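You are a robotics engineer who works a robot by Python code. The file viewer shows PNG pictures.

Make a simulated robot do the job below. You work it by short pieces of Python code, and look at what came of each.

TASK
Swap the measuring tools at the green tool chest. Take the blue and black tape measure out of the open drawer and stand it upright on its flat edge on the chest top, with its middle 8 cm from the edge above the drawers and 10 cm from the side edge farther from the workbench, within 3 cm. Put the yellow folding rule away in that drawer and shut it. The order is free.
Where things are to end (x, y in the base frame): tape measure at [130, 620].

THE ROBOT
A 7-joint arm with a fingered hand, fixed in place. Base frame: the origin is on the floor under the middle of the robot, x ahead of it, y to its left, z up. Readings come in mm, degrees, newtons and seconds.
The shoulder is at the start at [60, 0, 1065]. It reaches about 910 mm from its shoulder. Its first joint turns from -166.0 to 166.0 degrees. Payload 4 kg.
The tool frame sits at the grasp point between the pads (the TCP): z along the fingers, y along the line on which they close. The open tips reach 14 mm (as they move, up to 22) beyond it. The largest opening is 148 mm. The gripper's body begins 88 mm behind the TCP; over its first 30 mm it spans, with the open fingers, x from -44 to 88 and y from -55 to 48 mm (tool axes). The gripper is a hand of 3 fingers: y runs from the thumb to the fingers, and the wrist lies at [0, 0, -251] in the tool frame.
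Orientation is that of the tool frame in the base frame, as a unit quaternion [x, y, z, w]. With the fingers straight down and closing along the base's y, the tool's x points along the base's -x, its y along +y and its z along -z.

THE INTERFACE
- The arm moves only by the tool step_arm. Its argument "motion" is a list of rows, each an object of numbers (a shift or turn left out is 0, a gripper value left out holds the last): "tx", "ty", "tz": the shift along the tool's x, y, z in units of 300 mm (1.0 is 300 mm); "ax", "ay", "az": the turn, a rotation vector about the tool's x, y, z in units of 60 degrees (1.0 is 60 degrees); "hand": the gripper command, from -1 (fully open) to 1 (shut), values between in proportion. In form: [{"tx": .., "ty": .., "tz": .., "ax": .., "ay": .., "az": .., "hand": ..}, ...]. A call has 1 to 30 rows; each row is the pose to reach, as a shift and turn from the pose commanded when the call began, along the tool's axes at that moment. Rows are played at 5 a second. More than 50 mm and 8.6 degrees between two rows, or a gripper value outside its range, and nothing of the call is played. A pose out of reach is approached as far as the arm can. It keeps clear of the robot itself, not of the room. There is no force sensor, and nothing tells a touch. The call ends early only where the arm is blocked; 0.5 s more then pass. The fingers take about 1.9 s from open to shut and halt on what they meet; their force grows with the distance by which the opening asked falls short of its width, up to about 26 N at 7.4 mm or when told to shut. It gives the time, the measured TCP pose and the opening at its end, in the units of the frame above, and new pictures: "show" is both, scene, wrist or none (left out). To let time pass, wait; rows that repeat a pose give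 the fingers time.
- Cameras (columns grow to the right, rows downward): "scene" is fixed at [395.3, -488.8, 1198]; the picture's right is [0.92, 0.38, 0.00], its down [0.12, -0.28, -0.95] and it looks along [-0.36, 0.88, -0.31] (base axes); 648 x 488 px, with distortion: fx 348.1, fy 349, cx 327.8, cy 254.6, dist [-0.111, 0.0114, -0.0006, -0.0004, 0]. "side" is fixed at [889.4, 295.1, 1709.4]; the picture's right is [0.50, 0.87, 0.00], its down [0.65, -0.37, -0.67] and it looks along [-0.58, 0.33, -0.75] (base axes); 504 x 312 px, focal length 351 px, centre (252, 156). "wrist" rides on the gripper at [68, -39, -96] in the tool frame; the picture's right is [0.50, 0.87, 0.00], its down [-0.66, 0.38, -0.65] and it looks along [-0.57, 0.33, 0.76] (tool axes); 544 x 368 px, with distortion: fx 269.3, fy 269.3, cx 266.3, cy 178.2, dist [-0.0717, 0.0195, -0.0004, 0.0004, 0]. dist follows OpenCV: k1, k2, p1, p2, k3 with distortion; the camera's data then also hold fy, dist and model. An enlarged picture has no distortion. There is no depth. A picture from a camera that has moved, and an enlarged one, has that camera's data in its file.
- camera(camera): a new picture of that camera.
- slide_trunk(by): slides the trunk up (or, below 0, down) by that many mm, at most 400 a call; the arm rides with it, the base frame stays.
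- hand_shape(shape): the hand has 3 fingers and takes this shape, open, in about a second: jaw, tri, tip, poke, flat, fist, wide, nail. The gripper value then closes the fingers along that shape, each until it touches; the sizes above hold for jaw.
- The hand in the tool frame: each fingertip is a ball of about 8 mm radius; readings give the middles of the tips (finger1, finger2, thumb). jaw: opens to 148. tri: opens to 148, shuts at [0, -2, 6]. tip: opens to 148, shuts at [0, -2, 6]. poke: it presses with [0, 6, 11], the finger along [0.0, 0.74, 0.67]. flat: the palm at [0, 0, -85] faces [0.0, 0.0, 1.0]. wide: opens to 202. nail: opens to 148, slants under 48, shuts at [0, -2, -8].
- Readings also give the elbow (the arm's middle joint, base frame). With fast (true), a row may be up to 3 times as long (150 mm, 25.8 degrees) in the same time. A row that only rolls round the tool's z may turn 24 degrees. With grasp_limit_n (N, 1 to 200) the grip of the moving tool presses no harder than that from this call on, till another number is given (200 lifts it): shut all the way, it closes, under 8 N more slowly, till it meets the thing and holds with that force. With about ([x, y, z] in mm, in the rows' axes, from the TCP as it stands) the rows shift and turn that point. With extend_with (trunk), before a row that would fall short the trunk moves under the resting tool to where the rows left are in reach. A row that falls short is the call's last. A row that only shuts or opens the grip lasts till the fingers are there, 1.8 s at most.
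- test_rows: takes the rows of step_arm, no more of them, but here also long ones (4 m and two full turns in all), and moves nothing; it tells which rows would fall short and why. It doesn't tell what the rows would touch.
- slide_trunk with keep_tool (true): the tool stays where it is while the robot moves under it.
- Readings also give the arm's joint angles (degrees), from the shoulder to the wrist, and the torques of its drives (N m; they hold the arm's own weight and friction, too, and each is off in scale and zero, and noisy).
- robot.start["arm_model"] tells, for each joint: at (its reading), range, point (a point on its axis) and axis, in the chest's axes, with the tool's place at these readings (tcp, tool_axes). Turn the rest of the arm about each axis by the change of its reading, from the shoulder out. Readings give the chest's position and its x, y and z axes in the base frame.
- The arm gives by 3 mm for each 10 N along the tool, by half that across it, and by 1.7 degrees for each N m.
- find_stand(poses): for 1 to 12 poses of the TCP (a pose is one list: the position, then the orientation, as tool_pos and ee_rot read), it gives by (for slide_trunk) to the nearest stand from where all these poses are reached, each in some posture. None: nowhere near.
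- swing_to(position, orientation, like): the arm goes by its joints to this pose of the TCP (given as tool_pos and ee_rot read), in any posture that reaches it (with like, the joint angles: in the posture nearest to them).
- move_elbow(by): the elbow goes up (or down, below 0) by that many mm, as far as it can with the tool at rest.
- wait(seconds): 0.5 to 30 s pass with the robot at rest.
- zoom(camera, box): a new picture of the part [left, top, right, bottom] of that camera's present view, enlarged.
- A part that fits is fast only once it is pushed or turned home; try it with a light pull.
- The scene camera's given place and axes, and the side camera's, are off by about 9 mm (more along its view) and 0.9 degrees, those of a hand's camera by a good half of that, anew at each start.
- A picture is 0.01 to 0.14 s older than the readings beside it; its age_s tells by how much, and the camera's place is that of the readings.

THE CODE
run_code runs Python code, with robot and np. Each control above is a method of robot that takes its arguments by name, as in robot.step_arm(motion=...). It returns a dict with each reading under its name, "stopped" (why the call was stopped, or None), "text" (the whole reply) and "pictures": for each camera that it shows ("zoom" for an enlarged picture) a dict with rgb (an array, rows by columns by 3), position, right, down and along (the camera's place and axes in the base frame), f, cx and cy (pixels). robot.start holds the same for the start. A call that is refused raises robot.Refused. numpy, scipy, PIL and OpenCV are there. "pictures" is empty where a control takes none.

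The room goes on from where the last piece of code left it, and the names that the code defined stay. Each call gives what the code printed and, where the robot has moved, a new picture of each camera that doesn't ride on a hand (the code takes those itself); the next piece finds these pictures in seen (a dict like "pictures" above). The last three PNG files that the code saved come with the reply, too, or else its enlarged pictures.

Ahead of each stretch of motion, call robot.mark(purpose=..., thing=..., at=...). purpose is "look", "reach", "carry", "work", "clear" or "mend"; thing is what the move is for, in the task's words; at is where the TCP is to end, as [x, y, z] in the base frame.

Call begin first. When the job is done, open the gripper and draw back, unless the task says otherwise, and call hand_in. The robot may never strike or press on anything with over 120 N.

Request:
begin()

```text
The code runs in /workdir/runs/start0.
time_s: 0.0
tool_pos: [424.3, 182.5, 1204.5]
ee_rot: [0.0, 1.0, -0.001, 0.0]
finger_gap: 147.9
shape: jaw
fingertips: [[71.2, 40.9, 6.1], [-70.5, 41.5, 6.3], [-0.1, -81.6, 6.1]]
joint angles: [-18.5, 9.0, 9.7, 76.4, -1.5, 94.7, -62.0]
joint torques: [0.7, -9.53, 0.04, -4.89, -0.03, -0.02, 0.09]
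elbow: [141.6, 34.9, 1391.5]
trunk travel left (down, up): [-500.0, 90.0]
chest position: [0.2, 0.5, 1064.8]
chest axes: [[1.0, 0.0, 0.0], [0.0, 1.0, -0.0001], [0.0, 0.0001, 1.0]]
at 0 s; pictures: scene, side
```

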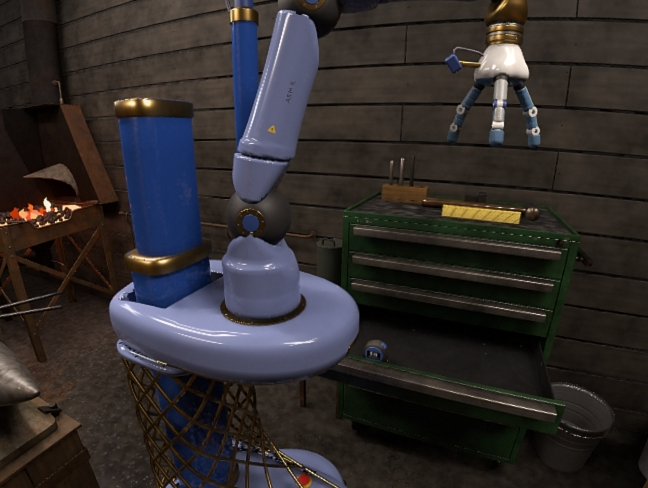

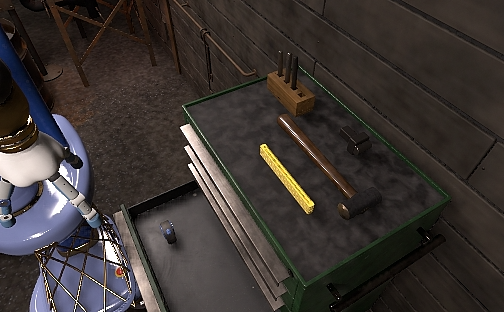

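```python
import numpy as np, json
from PIL import Image
st=robot.start
for k,v in st.items():
    if k!='pictures': print(k,v)
for k,v in st['pictures'].items():
    print(k,{a:b for a,b in v.items() if a!='rgb'})
z1=robot.zoom(camera='scene',box=[320,140,620,366])
z2=robot.zoom(camera='side',box=[100,40,460,312])
z3=robot.zoom(camera='scene',box=[320,300,440,390])
for i,z in enumerate([z1,z2,z3]):
    p=z['pictures']['zoom']; print({a:b for a,b in p.items() if a!='rgb'},p['rgb'].shape)
    Image.fromarray(p['rgb']).save(f'z{i}.png')
```

```text
stopped None
text time_s: 0.0
tool_pos: [424.3, 182.5, 1204.5]
ee_rot: [0.0, 1.0, -0.001, 0.0]
finger_gap: 147.9
shape: jaw
fingertips: [[71.2, 40.9, 6.1], [-70.5, 41.5, 6.3], [-0.1, -81.6, 6.1]]
joint angles: [-18.5, 9.0, 9.7, 76.4, -1.5, 94.7, -62.0]
joint torques: [0.7, -9.53, 0.04, -4.89, -0.03, -0.02, 0.09]
elbow: [141.6, 34.9, 1391.5]
trunk travel left (down, up): [-500.0, 90.0]
chest position: [0.2, 0.5, 1064.8]
chest axes: [[1.0, 0.0, 0.0], [0.0, 1.0, -0.0001], [0.0, 0.0001, 1.0]]
time_s 0.0
tool_pos [424.3, 182.5, 1204.5]
ee_rot [0.0, 1.0, -0.001, 0.0]
finger_gap 147.9
shape jaw
fingertips [[71.2, 40.9, 6.1], [-70.5, 41.5, 6.3], [-0.1, -81.6, 6.1]]
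joint angles [-18.5, 9.0, 9.7, 76.4, -1.5, 94.7, -62.0]
joint torques [0.7, -9.53, 0.04, -4.89, -0.03, -0.02, 0.09]
elbow [141.6, 34.9, 1391.5]
trunk travel left (down, up) [-500.0, 90.0]
chest position [0.2, 0.5, 1064.8]
chest axes [[1.0, 0.0, 0.0], [0.0, 1.0, -0.0001], [0.0, 0.0001, 1.0]]
arm_model {'at': [-18.54, 8.97, 9.71, 76.4, -1.51, 94.75, -62.0], 'range': [[-164.0, 164.0], [-84.0, 118.0], [-147.0, 147.0], [2.0, 147.0], [-164.0, 164.0], [-115.0, 115.0], [-172.0, 172.0]], 'point': [[60.0, -0.1, -161.7], [60.0, -0.1, 0.2], [74.9, 4.9, 99.9], [141.5, 33.7, 327.1], [230.3, 79.8, 372.0], [423.8, 182.7, 390.2], [423.8, 182.7, 320.2]], 'axis': [[0.0, 0.0001, -1.0], [-0.3179, 0.9481, 0.0001], [0.1478, 0.0495, 0.9878], [-0.4713, 0.8816, 0.0264], [0.8799, 0.4679, 0.0828], [-0.4695, 0.8829, 0.0001], [0.0, 0.0002, -1.0]], 'slides': [False, False, False, False, False, False, False], 'tcp': [423.8, 182.8, 139.6], 'tool_axes': [[-1.0, 0.0001, 0.0], [0.0001, 1.0, 0.0002], [0.0, 0.0002, -1.0]]}
scene {'position': array([ 395.3, -488.8, 1198. ]), 'right': array([0.9237, 0.3832, 0.    ]), 'down': array([ 0.117 , -0.2819, -0.9523]), 'along': array([-0.3649,  0.8796, -0.3052]), 'f': 348.1, 'cx': 327.8, 'cy': 254.6, 'fy': 349.0, 'dist': array([-0.111 ,  0.0114, -0.0006, -0.0004,  0.    ]), 'model': 'radial', 'age_s': 0.037}
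wrist {'position': array([ 355.5,  144. , 1299.1]), 'right': array([-0.4992,  0.8666, -0.0011]), 'down': array([0.655 , 0.3782, 0.6541]), 'along': array([ 0.5672,  0.3257, -0.7564]), 'f': 269.3, 'cx': 266.3, 'cy': 178.2, 'fy': 269.3, 'dist': array([-0.0717,  0.0195, -0.0004,  0.0004,  0.    ]), 'model': 'radial', 'age_s': 0.014}
side {'position': array([ 889.4,  295.1, 1709.4]), 'right': array([0.501 , 0.8655, 0.    ]), 'down': array([ 0.6463, -0.3741, -0.6651]), 'along': array([-0.5756,  0.3332, -0.7468]), 'f': 351.3, 'cx': 252.0, 'cy': 156.0, 'age_s': 0.048}
{'position': array([ 395.3, -488.8, 1198. ]), 'right': array([0.9237, 0.3832, 0.    ]), 'down': array([ 0.117 , -0.2819, -0.9523]), 'along': array([-0.3649,  0.8796, -0.3052]), 'f': 677.2, 'cx': 15.3, 'cy': 246.6, 'age_s': 0.037} (488, 648, 3)
{'position': array([ 889.4,  295.1, 1709.4]), 'right': array([0.501 , 0.8655, 0.    ]), 'down': array([ 0.6463, -0.3741, -0.6651]), 'along': array([-0.5756,  0.3332, -0.7468]), 'f': 403.0, 'cx': 219.9, 'cy': 133.1, 'age_s': 0.048} (312, 504, 3)
{'position': array([ 395.3, -488.8, 1198. ]), 'right': array([0.9237, 0.3832, 0.    ]), 'down': array([ 0.117 , -0.2819, -0.9523]), 'along': array([-0.3649,  0.8796, -0.3052]), 'f': 1806.7, 'cx': 44.3, 'cy': -235.7, 'age_s': 0.037} (488, 648, 3)
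at 0 s; pictures: z0.png, z1.png, z2.png
```

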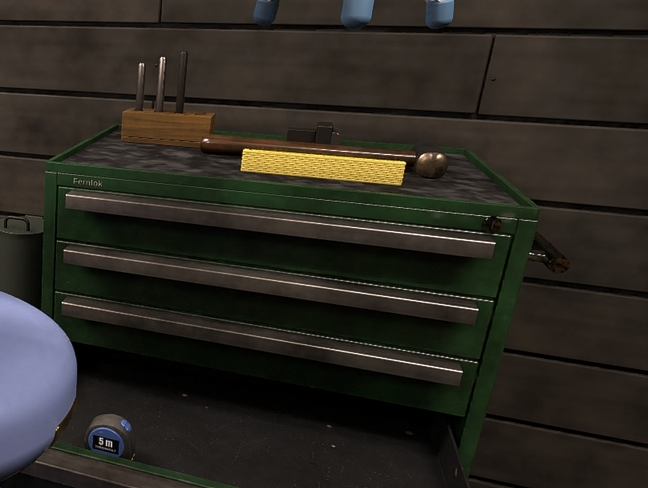

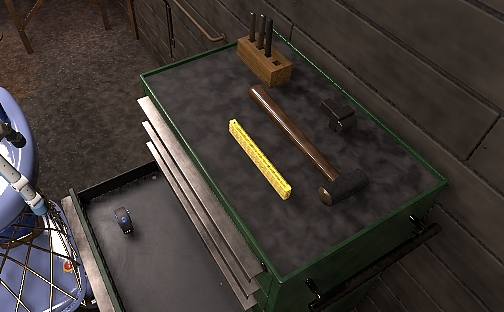

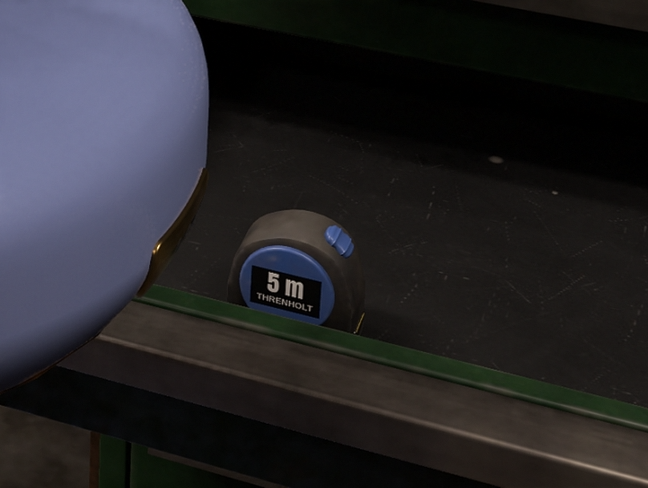

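```python
Z={}
def zm(name,cam,box):
    r=robot.zoom(camera=cam,box=box); p=r['pictures']['zoom']; Z[name]=p
    Image.fromarray(p['rgb']).save(name+'.png'); print(name,p['f'],p['cx'],p['cy'],p['rgb'].shape); return p
Z['sc_all']=z1['pictures']['zoom'];Z['sd_all']=z2['pictures']['zoom'];Z['sc_tape']=z3['pictures']['zoom']
zm('sd_tape','side',[126,205,210,257])
zm('sd_rule','side',[225,135,357,217])
zm('sc_rule','scene',[425,165,545,255])
```

```text
sd_tape 2107.9 756.0 -294.0 (312, 504, 3)
sd_rule 1336.7 103.6 79.9 (312, 504, 3)
sc_rule 1715.5 -483.7 474.9 (488, 648, 3)
at 0 s; pictures: sd_tape.png, sd_rule.png, sc_rule.png
```

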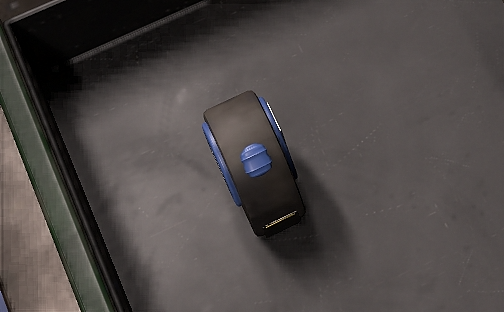

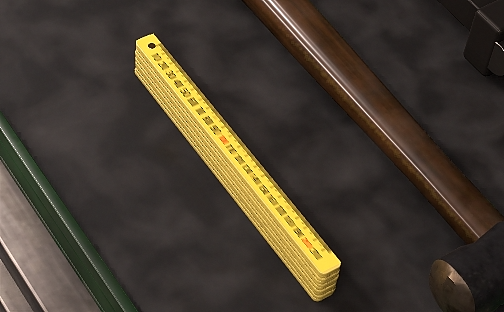

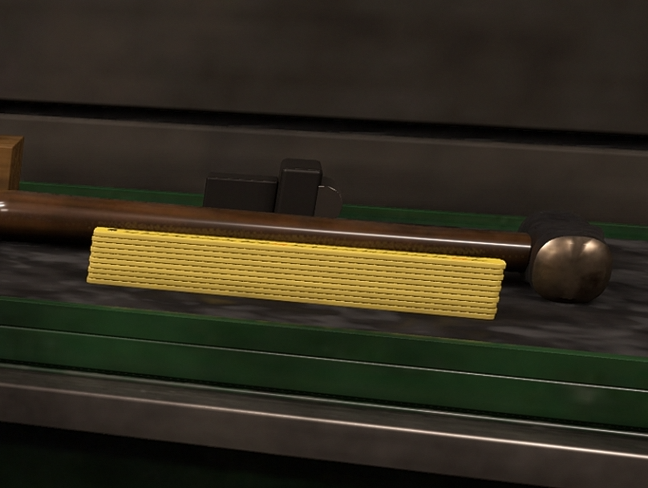

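```python
zm('sc_drawer','scene',[310,290,590,488])
zm('sd_drawer','side',[100,160,340,312])
w=robot.camera(camera='wrist')['pictures']['wrist']; Z['w0']=w
Image.fromarray(w['rgb']).resize((1088,736),Image.LANCZOS).save('w0.png')
```

```text
sc_drawer 703.8 37.8 -63.0 (488, 648, 3)
sd_drawer 721.1 317.7 -8.2 (312, 504, 3)
at 0 s; pictures: sc_drawer.png, sd_drawer.png, w0.png
```

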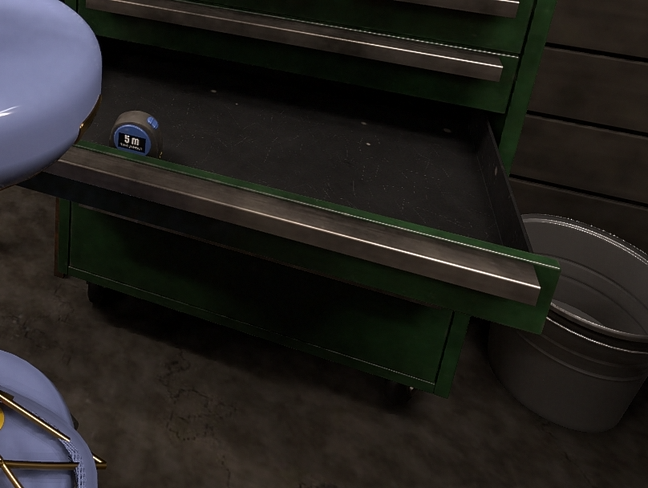

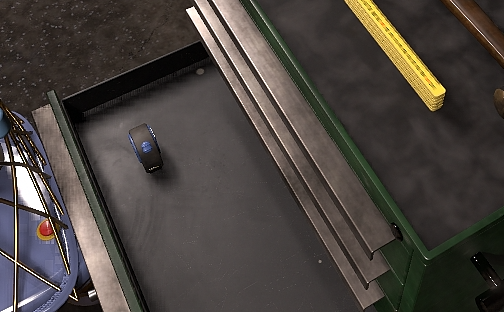

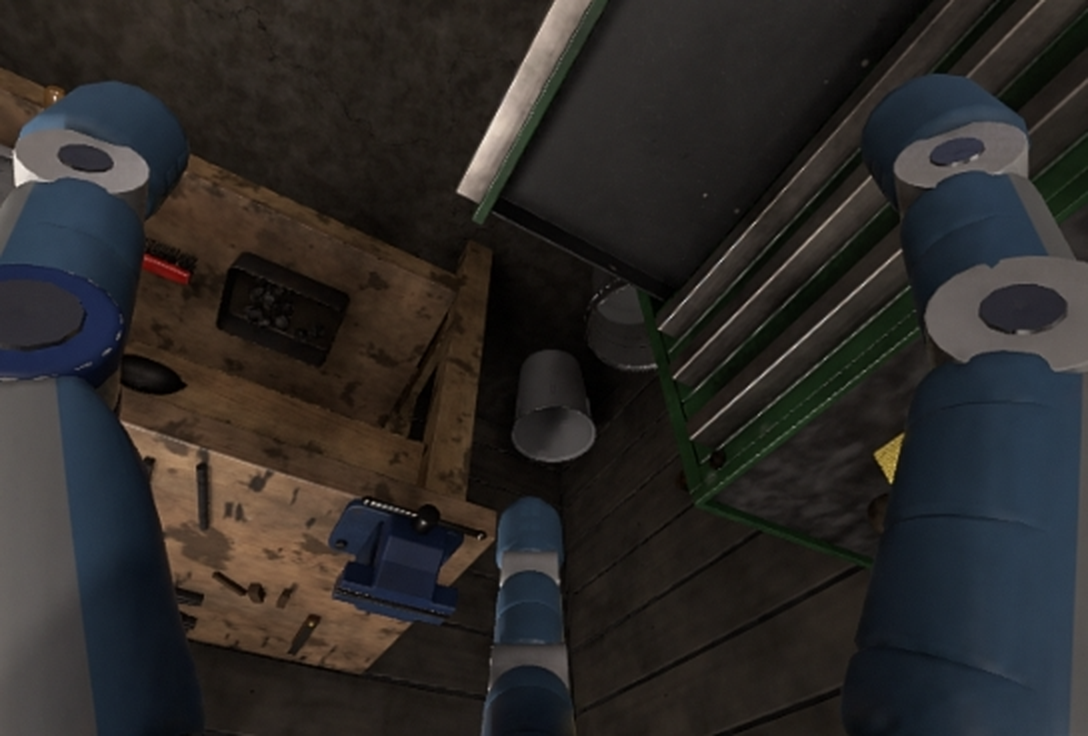

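```python
import cv2
def ray(p,u,v):
    f=p['f'];fy=p.get('fy',f)
    if 'dist' in p and p['dist'] is not None:
        K=np.array([[f,0,p['cx']],[0,fy,p['cy']],[0,0,1.]])
        xy=cv2.undistortPointsIter(np.array([[[u,v]]],float),K,np.array(p['dist'],float),None,None,(3,100,1e-9))[0,0]
    else: xy=np.array([(u-p['cx'])/f,(v-p['cy'])/fy])
    d=np.array(p['right'])*xy[0]+np.array(p['down'])*xy[1]+np.array(p['along'])
    return np.array(p['position'],float),d/np.linalg.norm(d)
def proj(p,X):
    X=np.atleast_2d(np.array(X,float))-p['position']
    c=np.c_[X@p['right'],X@p['down'],X@p['along']]
    x=c[:,0]/c[:,2];y=c[:,1]/c[:,2]
    if 'dist' in p and p['dist'] is not None:
        k1,k2,p1,p2,k3=p['dist'];r2=x*x+y*y;g=1+k1*r2+k2*r2**2+k3*r2**3
        x,y=x*g+2*p1*x*y+p2*(r2+2*x*x),y*g+p1*(r2+2*y*y)+2*p2*x*y
    return np.c_[p['f']*x+p['cx'],p.get('fy',p['f'])*y+p['cy']]
def tri(*obs):
    A=np.zeros((3,3));b=np.zeros(3);rs=[]
    for p,u,v in obs:
        o,d=ray(p,u,v);M=np.eye(3)-np.outer(d,d);A+=M;b+=M@o;rs.append((o,M))
    X=np.linalg.solve(A,b)
    return X.round(1),[round(float(np.linalg.norm(M@(X-o))),1) for o,M in rs]
def onz(p,u,v,z):
    o,d=ray(p,u,v);return (o+d*(z-o[2])/d[2]).round(1)
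def mosaic(names,fn,cols=2):
    ims=[Image.fromarray(Z[n]['rgb']) for n in names]
    W=max(i.width for i in ims);H=max(i.height for i in ims)
    M=Image.new('RGB',(W*cols,H*((len(ims)+cols-1)//cols)))
    for k,i in enumerate(ims): M.paste(i,((k%cols)*W,(k//cols)*H))
    M.save(fn)
zm('sc_fr','scene',[530,195,638,276])
zm('sd_fr','side',[255,250,339,302])
zm('w_fr','wrist',[300,140,420,280])
print(tri((Z['sc_all'],541,209),(Z['sd_all'],279,282),(Z['w0'],697/2,505/2)))
print(tri((Z['sc_all'],47,160),(Z['sd_all'],140,75)))
print(tri((Z['sc_all'],466,150),(Z['sd_all'],447,181)))
print('rule',tri((Z['sc_rule'],94,228),(Z['sd_rule'],137,40)),tri((Z['sc_rule'],88,281),(Z['sd_rule'],136,73)))
print('rule',tri((Z['sc_rule'],502,264),(Z['sd_rule'],323,274)),tri((Z['sc_rule'],495,319),(Z['sd_rule'],316,301)))
print('tape button',tri((Z['sc_tape'],340,240),(Z['sd_tape'],256,160)))
print('tape hook',tri((Z['sc_tape'],363,314),(Z['sd_tape'],296,212)))
print('drawer front right',tri((Z['sc_drawer'],540,287),(Z['w0'],458/2,190/2)))
```

```text
sc_fr 1670.2 -1010.8 344.5 (488, 648, 3)
sd_fr 2107.9 -18.0 -564.0 (312, 504, 3)
w_fr 693.9 24.1 100.5 (371, 544, 3)
(array([692.2, 534.4, 978.7]), [2.8, 3.8, 3.3])
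(array([ 31.5, 533.8, 991.8]), [7.2, 7.2])
(array([692.9, 982.2, 983. ]), [6.2, 6.2])
rule (array([ 323.2,  648.4, 1012. ]), [5.9, 5.9]) (array([323.4, 648. , 977.8]), [6.5, 6.5])
rule (array([ 551.3,  647.9, 1006.9]), [4.9, 4.9]) (array([551.8, 647.3, 974.9]), [3.8, 3.8])
tape button (array([223.5, 352.5, 654.9]), [6.9, 6.9])
tape hook (array([236.3, 363. , 605.4]), [6.9, 6.9])
drawer front right (array([637.4, 201. , 668.5]), [2.3, 2.3])
at 0 s; pictures: sc_fr.png, sd_fr.png, w_fr.png
```

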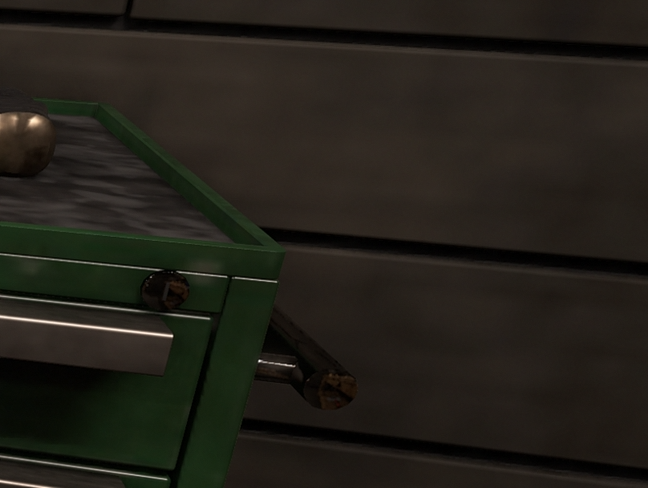

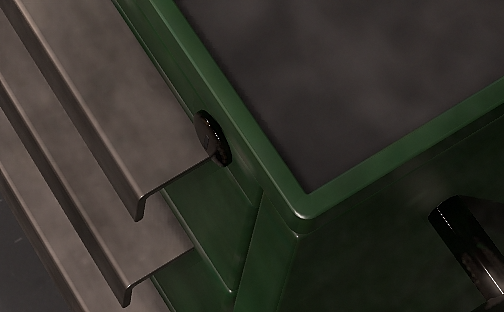

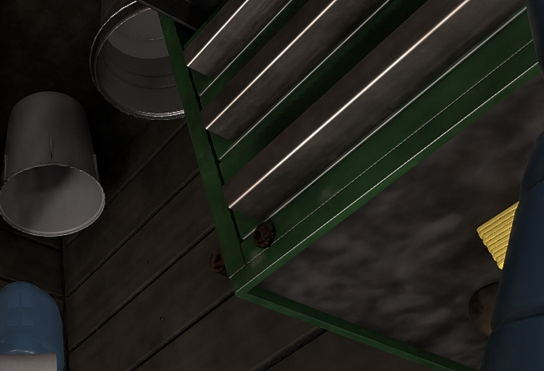

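```python
from scipy.spatial.transform import Rotation as R
def tips(r):
    Rm=R.from_quat(r['ee_rot']).as_matrix()
    return np.array(r['tool_pos'])+np.array(r['fingertips'])@Rm.T
zm('sc_hand','scene',[435,80,555,170])
zm('sd_hand','side',[0,150,130,240])
T=tips(st);print(T)
def show(name,pts=None,sc=2,fn=None,gamma=1.0):
    p=Z[name];im=p['rgb']
    if gamma!=1: im=(255*(im/255.)**gamma).astype(np.uint8)
    im=cv2.resize(im,None,fx=sc,fy=sc,interpolation=cv2.INTER_CUBIC)
    if pts is not None:
        for u,v in proj(p,pts):
            if abs(u)<5000 and abs(v)<5000: cv2.circle(im,(int((u+.5)*sc),int((v+.5)*sc)),3,(255,0,0),-1)
    Image.fromarray(im).save(fn or name+'.png')
show('sc_hand',T);show('sd_hand',T)
print(proj(Z['sc_hand'],T),proj(Z['sd_hand'],T))
```

```text
sc_hand 1629.5 -511.0 888.1 (488, 648, 3)
sd_hand 1217.9 873.6 20.8 (312, 504, 3)
[[ 353.1         223.38771821 1198.31821228]
 [ 494.8         223.98731701 1198.11701268]
 [ 424.4         100.88796321 1198.56321204]]
[[ 82.99145333 365.01278614]
 [496.14779302 365.5430467 ]
 [300.21627374 363.97468032]] [[269.19017106  57.59850233]
 [334.13053889 253.0907936 ]
 [ 37.84387902 253.95153696]]
at 0 s; pictures: sc_hand.png, sd_hand.png
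```

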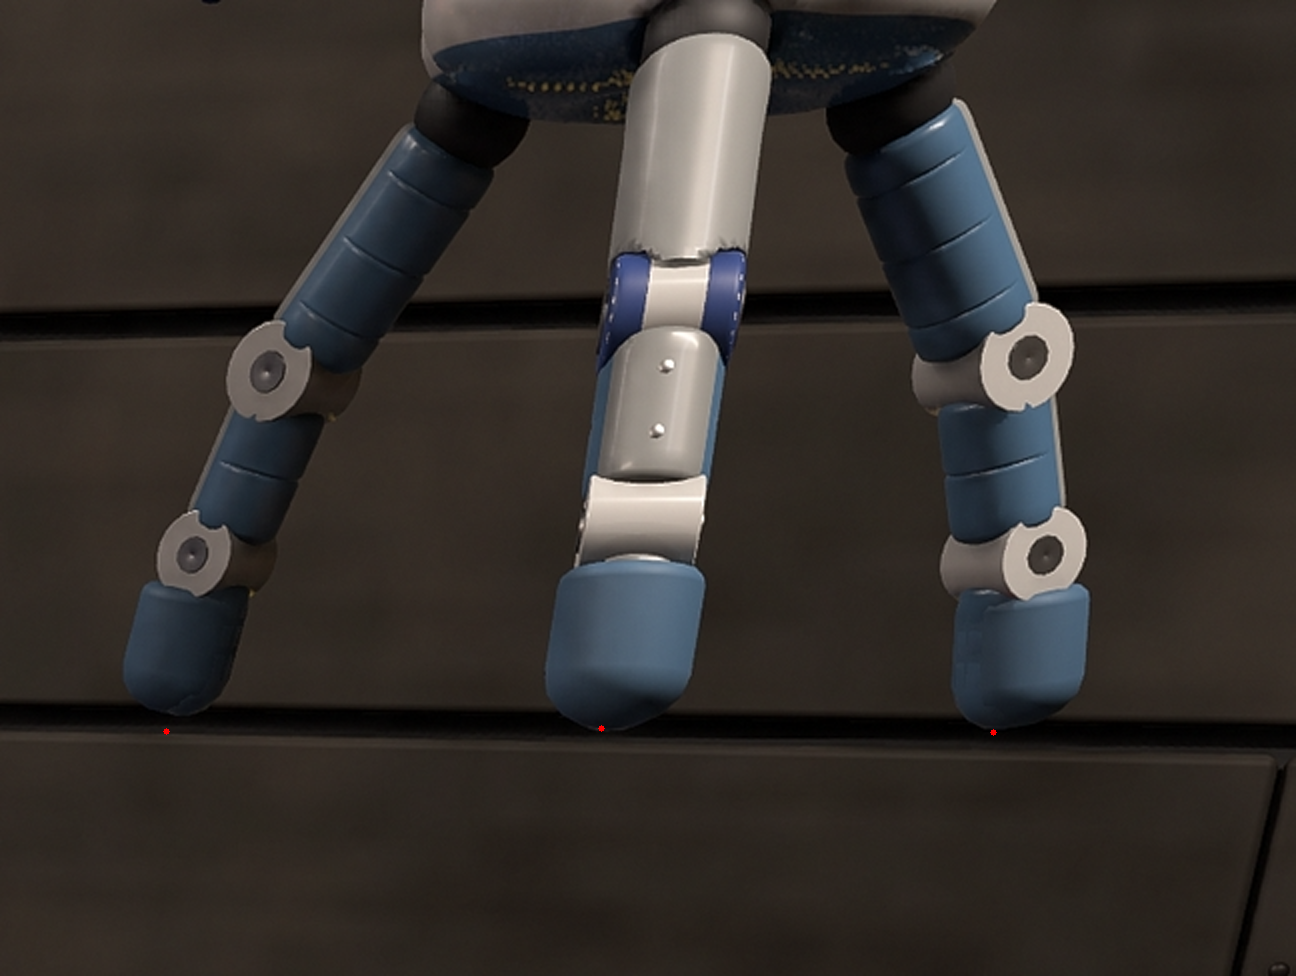

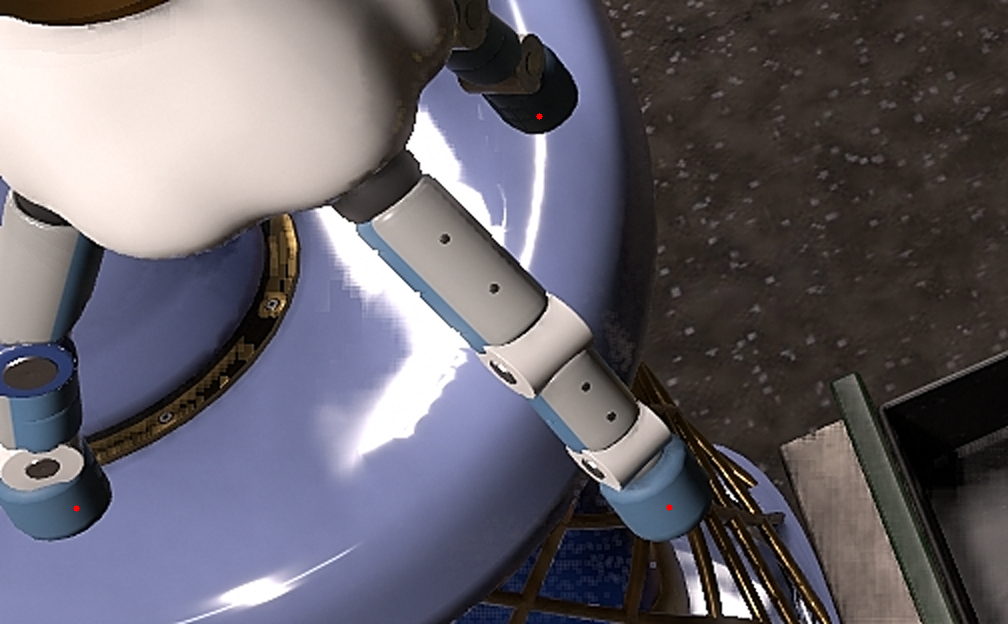

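```python
zm('sc_fl','scene',[325,195,433,276])
zm('sd_fl','side',[160,90,244,142])
zm('sd_dl','side',[105,175,210,240])
for n in ['sc_fl','sd_fl','sd_dl']: show(n,gamma=0.7)
```

```text
sc_fl 2060.8 16.2 358.1 (488, 648, 3)
sd_fl 2107.9 552.0 396.0 (312, 504, 3)
sd_dl 1686.4 705.6 -91.2 (312, 504, 3)
at 0 s; pictures: sc_fl.png, sd_fl.png, sd_dl.png
```

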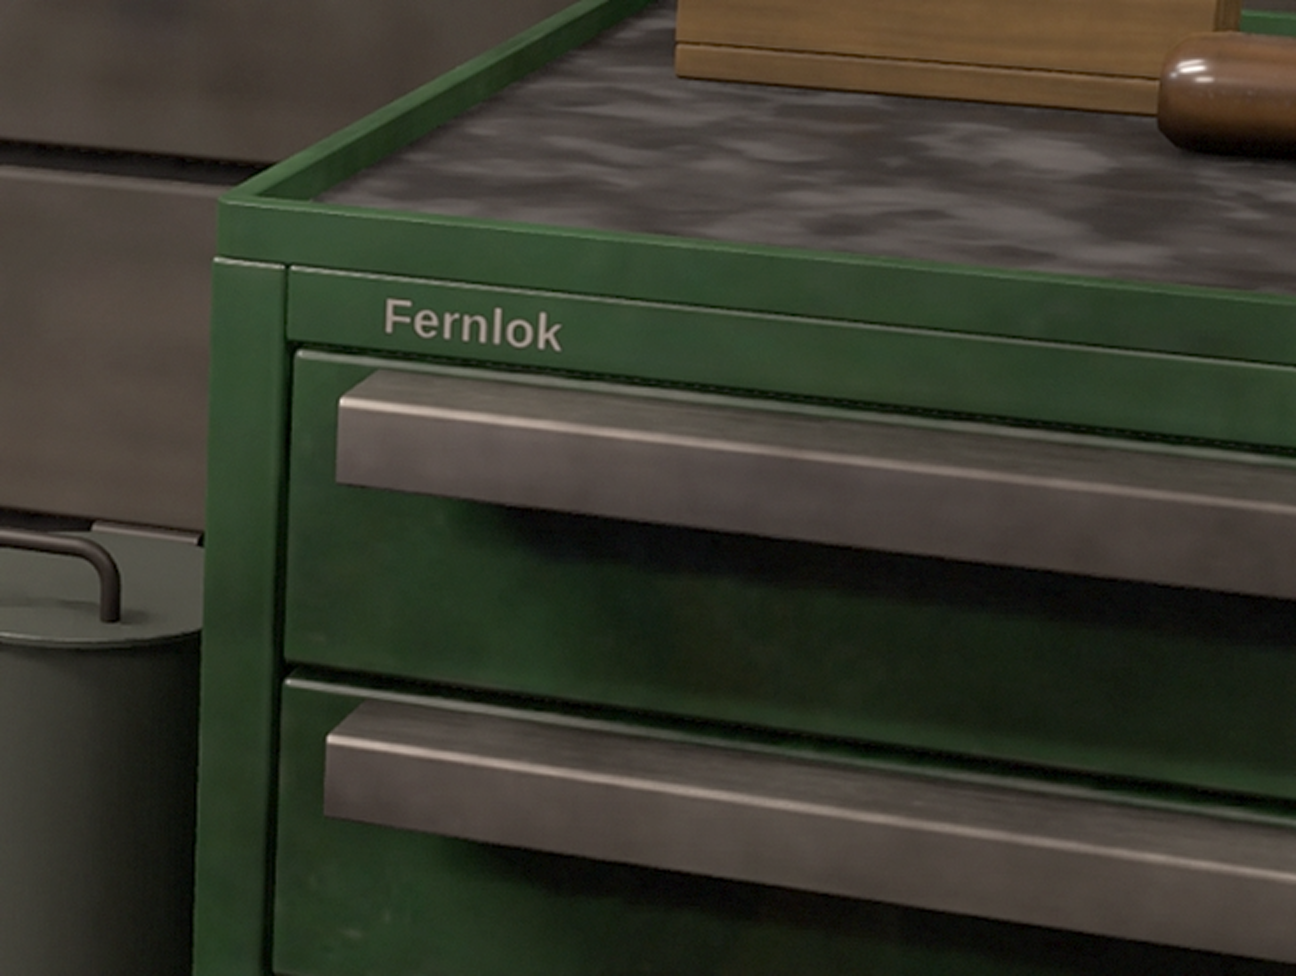

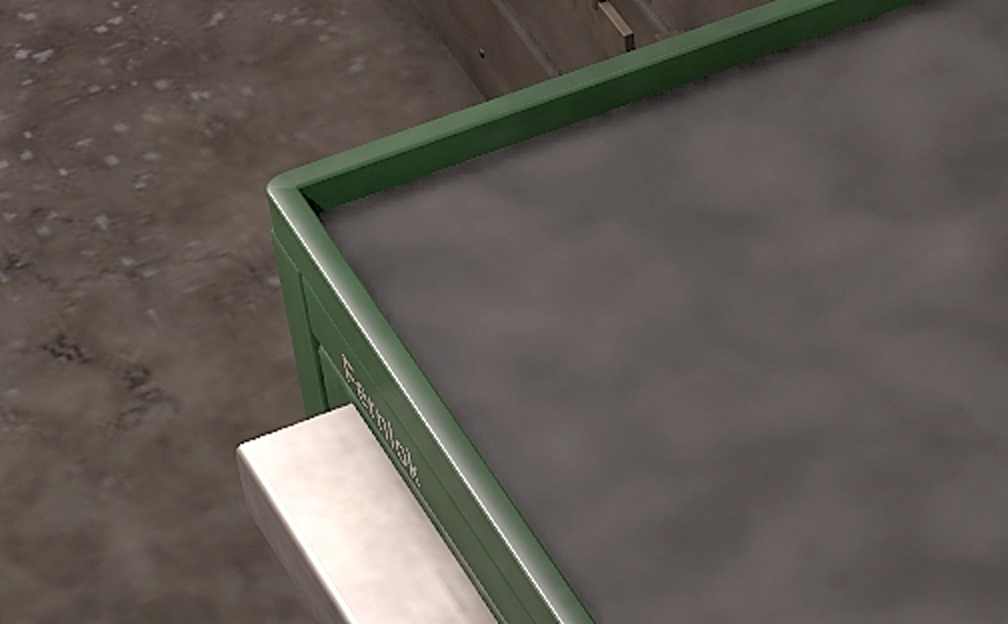

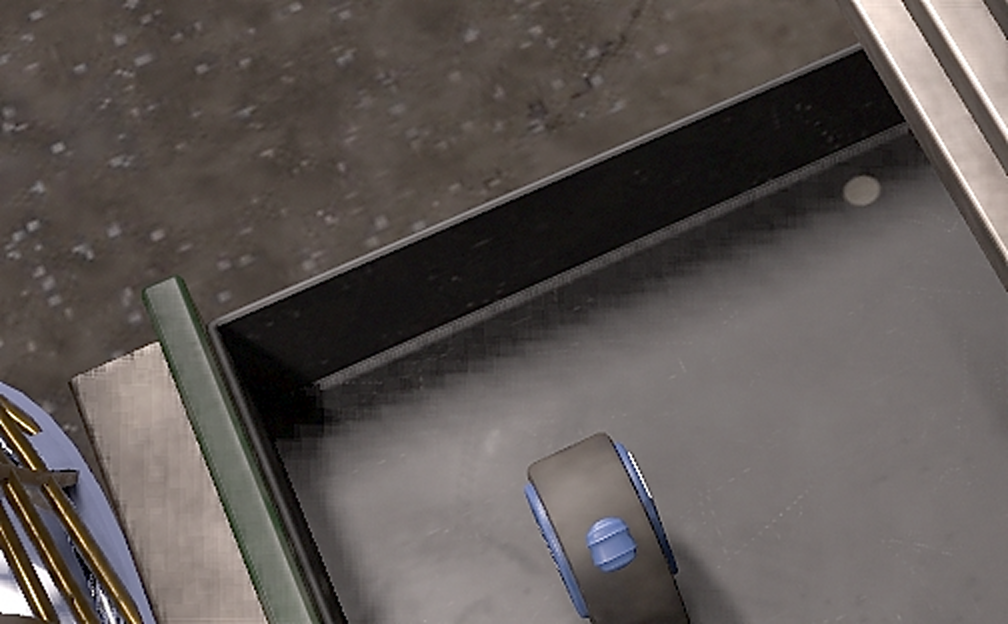

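```python
zm('sc_dr','scene',[490,345,598,426])
zm('w_dr','wrist',[220,40,380,148])
zm('sd_br','side',[385,165,469,217])
for n in ['sc_dr','w_dr','sd_br']: show(n,gamma=0.7)
```

```text
sc_dr 1676.5 -808.7 -442.2 (488, 648, 3)
w_dr 892.0 156.4 471.1 (371, 544, 3)
sd_br 2107.9 -798.0 -54.0 (312, 504, 3)
at 0 s; pictures: sc_dr.png, w_dr.png, sd_br.png
```

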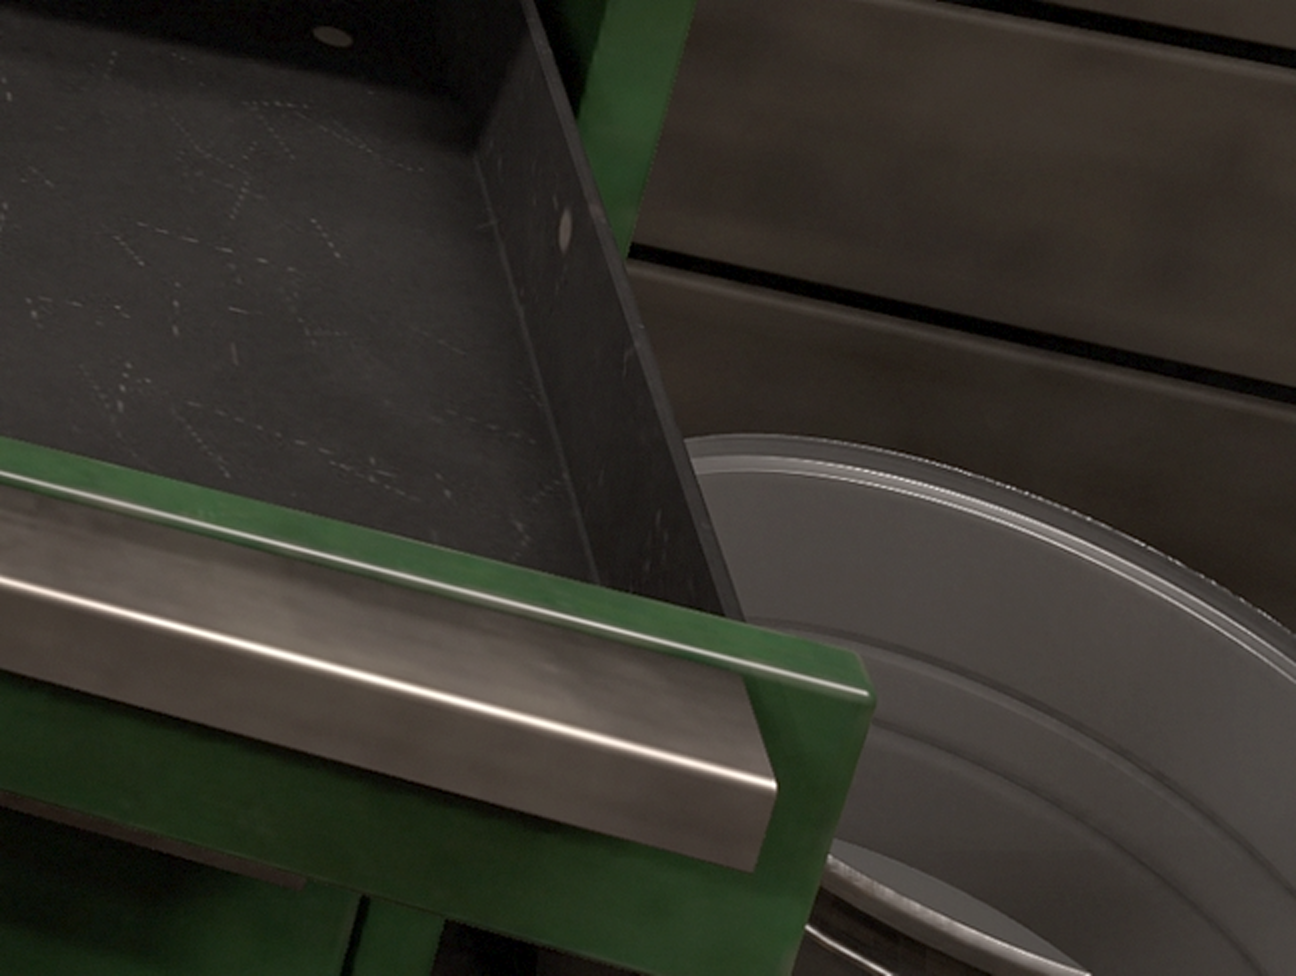

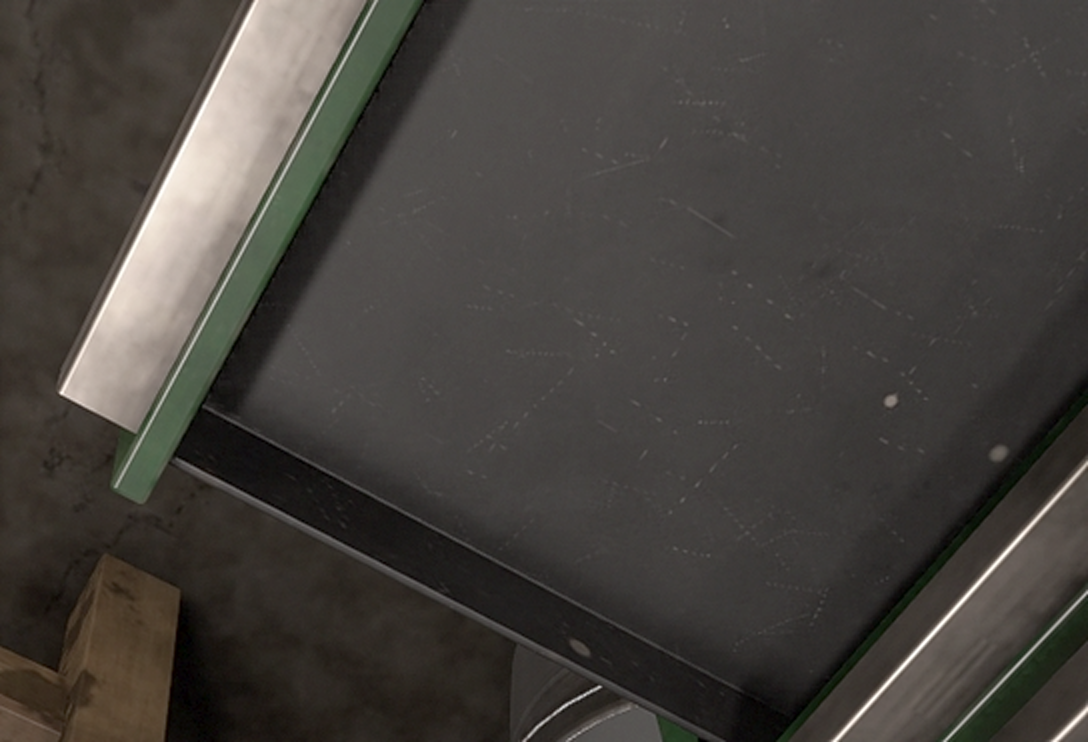

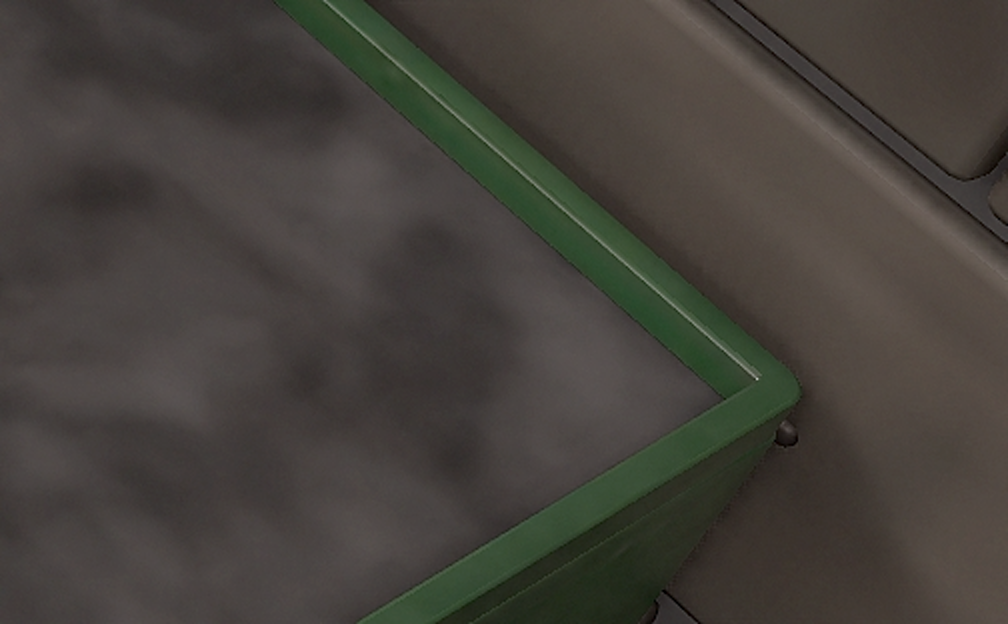

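```python
for n in ['sc_fr','sd_fr','w_fr']: show(n,gamma=0.7)
```

```text
at 0 s; pictures: sc_fr.png, sd_fr.png, w_fr.png
```

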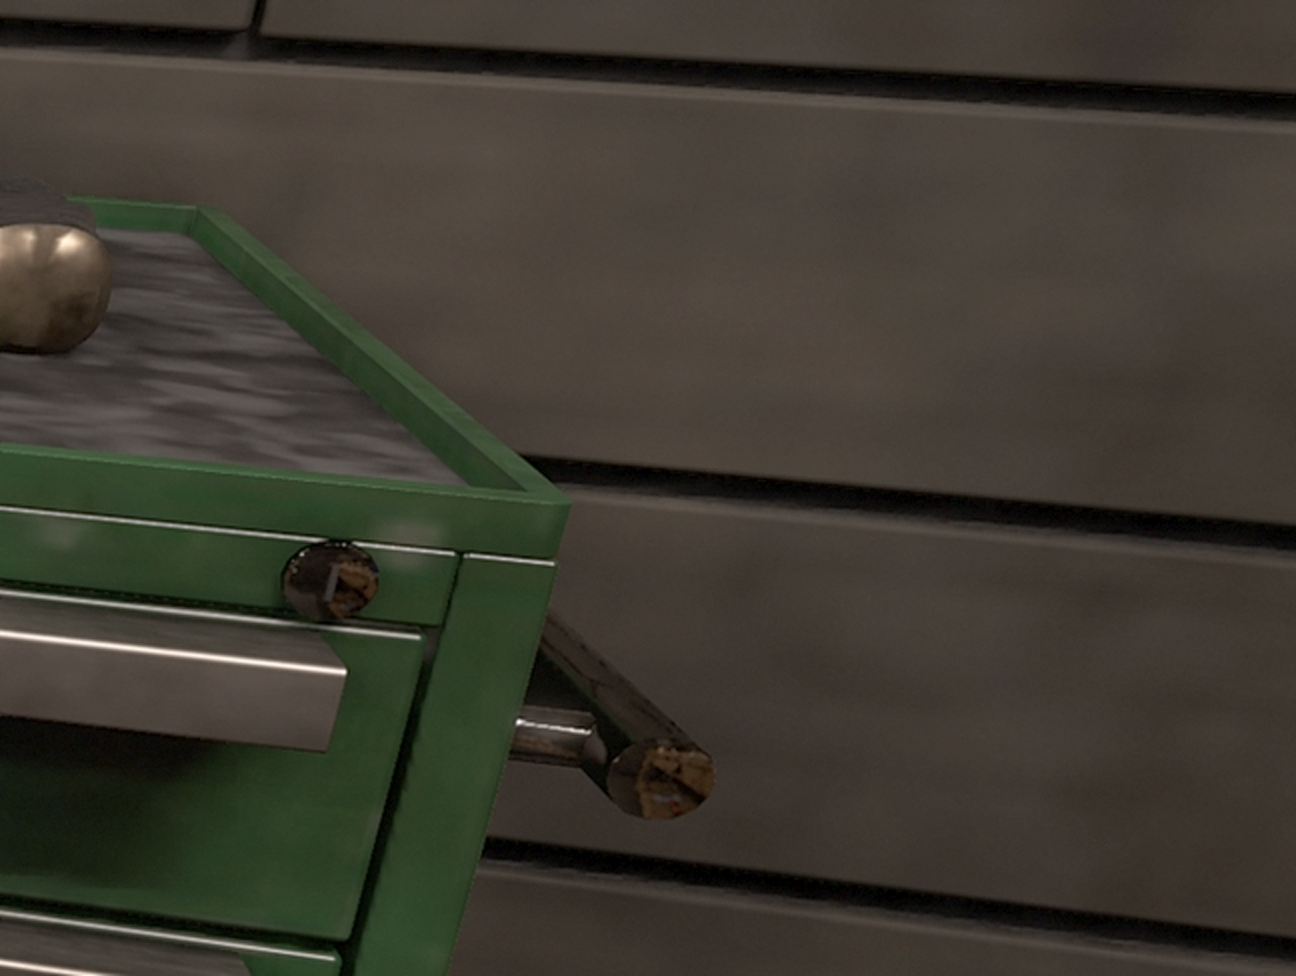

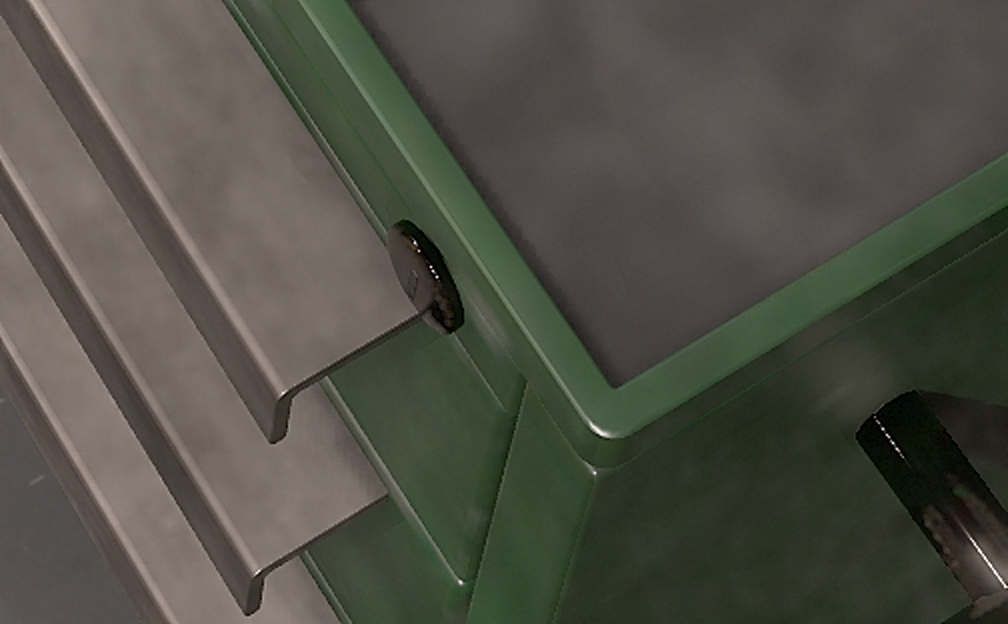

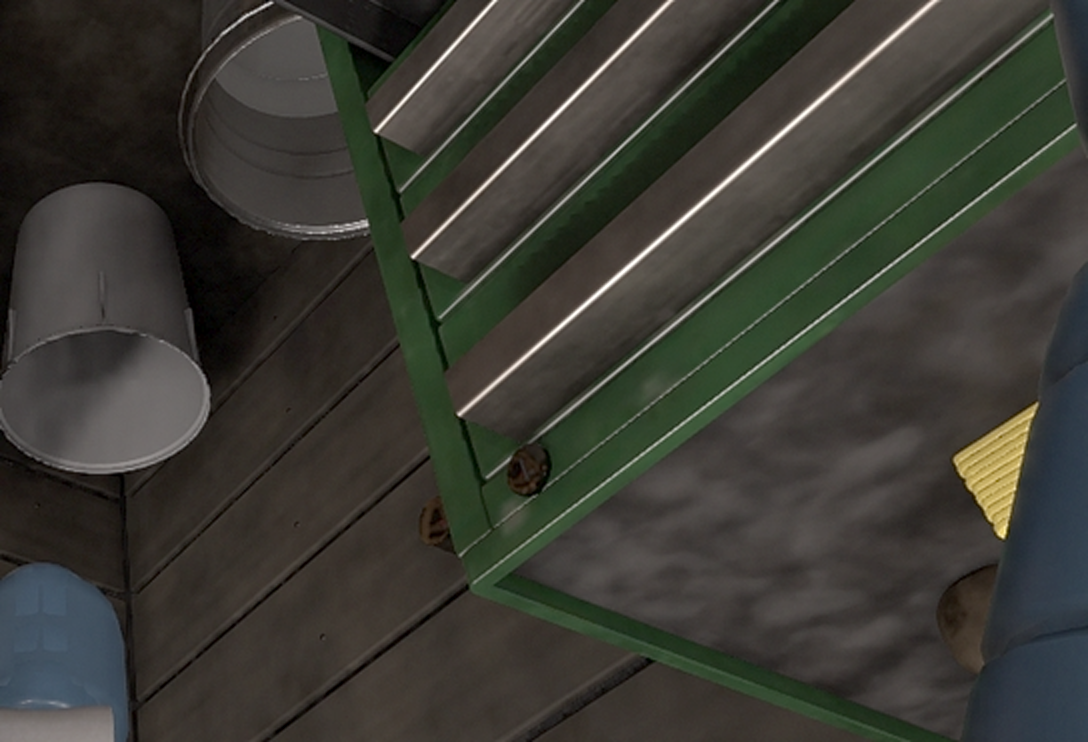

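```python
from scipy.optimize import least_squares
def camof(n): return {'sc':'scene','sd':'side'}.get(n[:2],'wrist')
def corr(p,d):
    B=np.c_[p['right'],p['down'],p['along']]
    U,_,Vt=np.linalg.svd(B);B=U@Vt
    B2=B@R.from_rotvec(np.radians(d[3:])).as_matrix()
    q=dict(p);q['position']=np.array(p['position'])+B@d[:3];q['right'],q['down'],q['along']=B2.T
    return q
P0=dict(yaw=0,xi0=38,xi1=684,yi0=546,yi1=975,zr=985,zt=975,hx0=80,hx1=640,hy=503,hz1=935,hz2=855,hz3=770,hz4=668,hl=22,dy=200,zf=598,
 s1x=520,s1y=500,s2x=540,s2y=550,s3x=90,s3y=480,s4x=630,s4y=480,s4z=640,wx0=70,wy0=255,wz=660,wx1=650,
 bx=223,by=352,bz=655,rx0=323,ry0=648,rx1=551,ry1=648,rh=33)
def C(P,x,y,z):
    a=np.radians(P['yaw']);dx,dy=x-360,y-540
    return np.array([360+dx*np.cos(a)-dy*np.sin(a),540+dx*np.sin(a)+dy*np.cos(a),z])
def pt(P,e):
    if isinstance(e,str):
        return C(P,*eval(e,{},P))
    return np.array(e,float)
OB=[ # picture, point, u, v (2x pixels), sigma
('sc_fl','xi0,yi0,zr',256,195,4),('sd_fl','xi0,yi0,zr',298,187,2),('sd_fl','xi0,yi0,zt',324,212,3),
('sc_fr','xi1,yi0,zr',529,492,3),('sd_fr','xi1,yi0,zr',616,388,2),('w_fr','xi1,yi0,zr',513,573,3),
('sc_fr','xi1,yi1,zr',197,208,3),('sc_fr','xi1,yi1,zt',192,236,3),('sd_br','xi1,yi1,zr',757,380,2),
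('sc_fl','hx0,hy,hz1',339,402,2),('sd_fl','hx0,hy,hz1',238,450,2),('sc_fl','hx0,hy,hz1-hl',336,482,2),
('sc_fl','hx0,hy,hz2',327,739,2),('sc_fl','hx0,hy,hz2-hl',324,816,2),
('sc_fr','hx1,hy,hz1',347,672,2),('sc_fr','hx1,hy,hz1-hl',328,752,2),('sd_fr','hx1,hy,hz1',280,399,2),('sd_fr','hx1,hy,hz1-hl',271,443,2),('w_fr','hx1,hy,hz1',459,415,2),
('sd_fr','hx1,hy,hz2',254,576,2),('sd_fr','hx1,hy,hz2-hl',246,615,2),('w_fr','hx1,hy,hz2',412,258,2),('sc_all','hx1,hy,hz2',956,619,3),
('w_fr','hx1,hy,hz3',375,133,2),('sc_all','hx1,hy,hz3',925,744,3),
('sc_dr','hx1,dy,hz4',776,787,2),('sc_dr','hx1,dy,hz4-hl',753,873,2),('w_dr','hx1,dy,hz4',60,393,2),('sd_dl','hx0,dy,hz4',70,381,2),
('w_dr','s1x,s1y,zf',891,401,2),('sc_drawer','s1x,s1y,zf',736,288,2),('sd_drawer','s1x,s1y,zf',640,523,2),
('w_dr','s2x,s2y,zf',998,453,2),('sc_drawer','s2x,s2y,zf',730,247,2),
('w_dr','s4x,s4y,s4z',580,647,2),('sc_dr','s4x,s4y,s4z',565,230,2),
('sc_tape','bx,by,bz',680,480,6),('sd_tape','bx,by,bz',512,320,6),
('sc_rule','rx0,ry0,zt+rh',188,456,6),('sd_rule','rx0,ry0,zt+rh',273,81,4),('sc_rule','rx0,ry0,zt',175,563,6),('sd_rule','rx0,ry0,zt',271,146,4),
('sc_rule','rx1,ry1,zt+rh',1006,526,6),('sd_rule','rx1,ry1,zt+rh',646,550,5),('sc_rule','rx1,ry1,zt',990,638,6),('sd_rule','rx1,ry1,zt',632,604,5),('w_fr','rx1,ry1,zt',952,459,3),('w_fr','rx1,ry1,zt+rh',1002,540,3),
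('sc_hand',T[0],178,676,10),('sc_hand',T[1],1010,686,10),('sc_hand',T[2],617,684,10),
('sd_hand',T[0],534,100,10),('sd_hand',T[1],660,505,10),('sd_hand',T[2],60,505,10),
]
CAMS=['scene','side','wrist']
def fit(OB,P0,verbose=True,extra=None):
    keys=list(P0)
    def un(x): return {c:x[6*i:6*i+6] for i,c in enumerate(CAMS)},dict(zip(keys,x[18:]))
    def res(x,det=False):
        D,P=un(x);r=[];cc={}
        for n,e,u,v,s in OB:
            if n not in cc: cc[n]=corr(Z[n],D[camof(n)])
            r+=list((proj(cc[n],pt(P,e))[0]*2-[u,v])/s)
        if det: return np.array(r).reshape(-1,2)
        for c in CAMS:
            k=0.55 if c=='wrist' else 1
            r+=list(D[c]/(k*np.array([4.5,4.5,8,.55,.55,.55])))
        r+=[(P[k]-P0[k])/200 for k in keys]
        if extra: r+=extra(P)
        return np.array(r)
    s=least_squares(res,np.r_[np.zeros(18),[P0[k] for k in keys]],loss='soft_l1',f_scale=2)
    D,P=un(s.x);sd=np.sqrt(np.diag(np.linalg.inv(s.jac.T@s.jac)))
    if verbose:
        for c in CAMS: print(c,D[c].round(2))
        print(', '.join(f'{k}={P[k]:.1f}±{e:.1f}' for k,e in zip(keys,sd[18:]) if e<100))
        for o,r in zip(OB,res(s.x,True)):
            if np.abs(r).max()>2: print('  res',o[0],o[1],(r*o[4]).round(1))
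    return D,P
D,P=fit(OB,P0)
```

```text
scene [-0.37  0.81 -1.4  -1.06  0.09 -0.68]
side [ 0.03 -2.59  6.49 -0.25 -0.12 -0.22]
wrist [-0.57  0.21  5.2   0.13  0.08  0.4 ]
yaw=0.1±0.2, xi0=30.8±3.3, xi1=688.4±2.3, yi0=543.1±2.9, yi1=982.6±6.1, zr=972.7±2.0, zt=963.4±2.2, hx0=71.5±2.9, hx1=647.9±2.1, hy=501.4±2.7, hz1=930.5±2.0, hz2=837.9±2.6, hz3=746.2±3.4, hz4=652.8±3.7, hl=21.9±0.4, dy=204.1±2.0, zf=579.0±4.5, s1x=512.0±1.9, s1y=516.3±3.4, s2x=507.7±2.0, s2y=572.2±3.9, s4x=656.4±2.3, s4y=452.8±3.2, s4z=619.8±4.1, bx=224.7±2.6, by=350.8±2.9, bz=640.6±4.3, rx0=320.5±2.1, ry0=649.4±3.7, rx1=550.6±1.9, ry1=648.7±3.7, rh=35.2±1.1
  res sd_fl xi0,yi0,zr [4.2 0.5]
  res sd_fl xi0,yi0,zt [-16.9   2.2]
  res w_fr xi1,yi0,zr [-15.7  12.9]
at 0 s; pictures: none, as the robot has not moved
```

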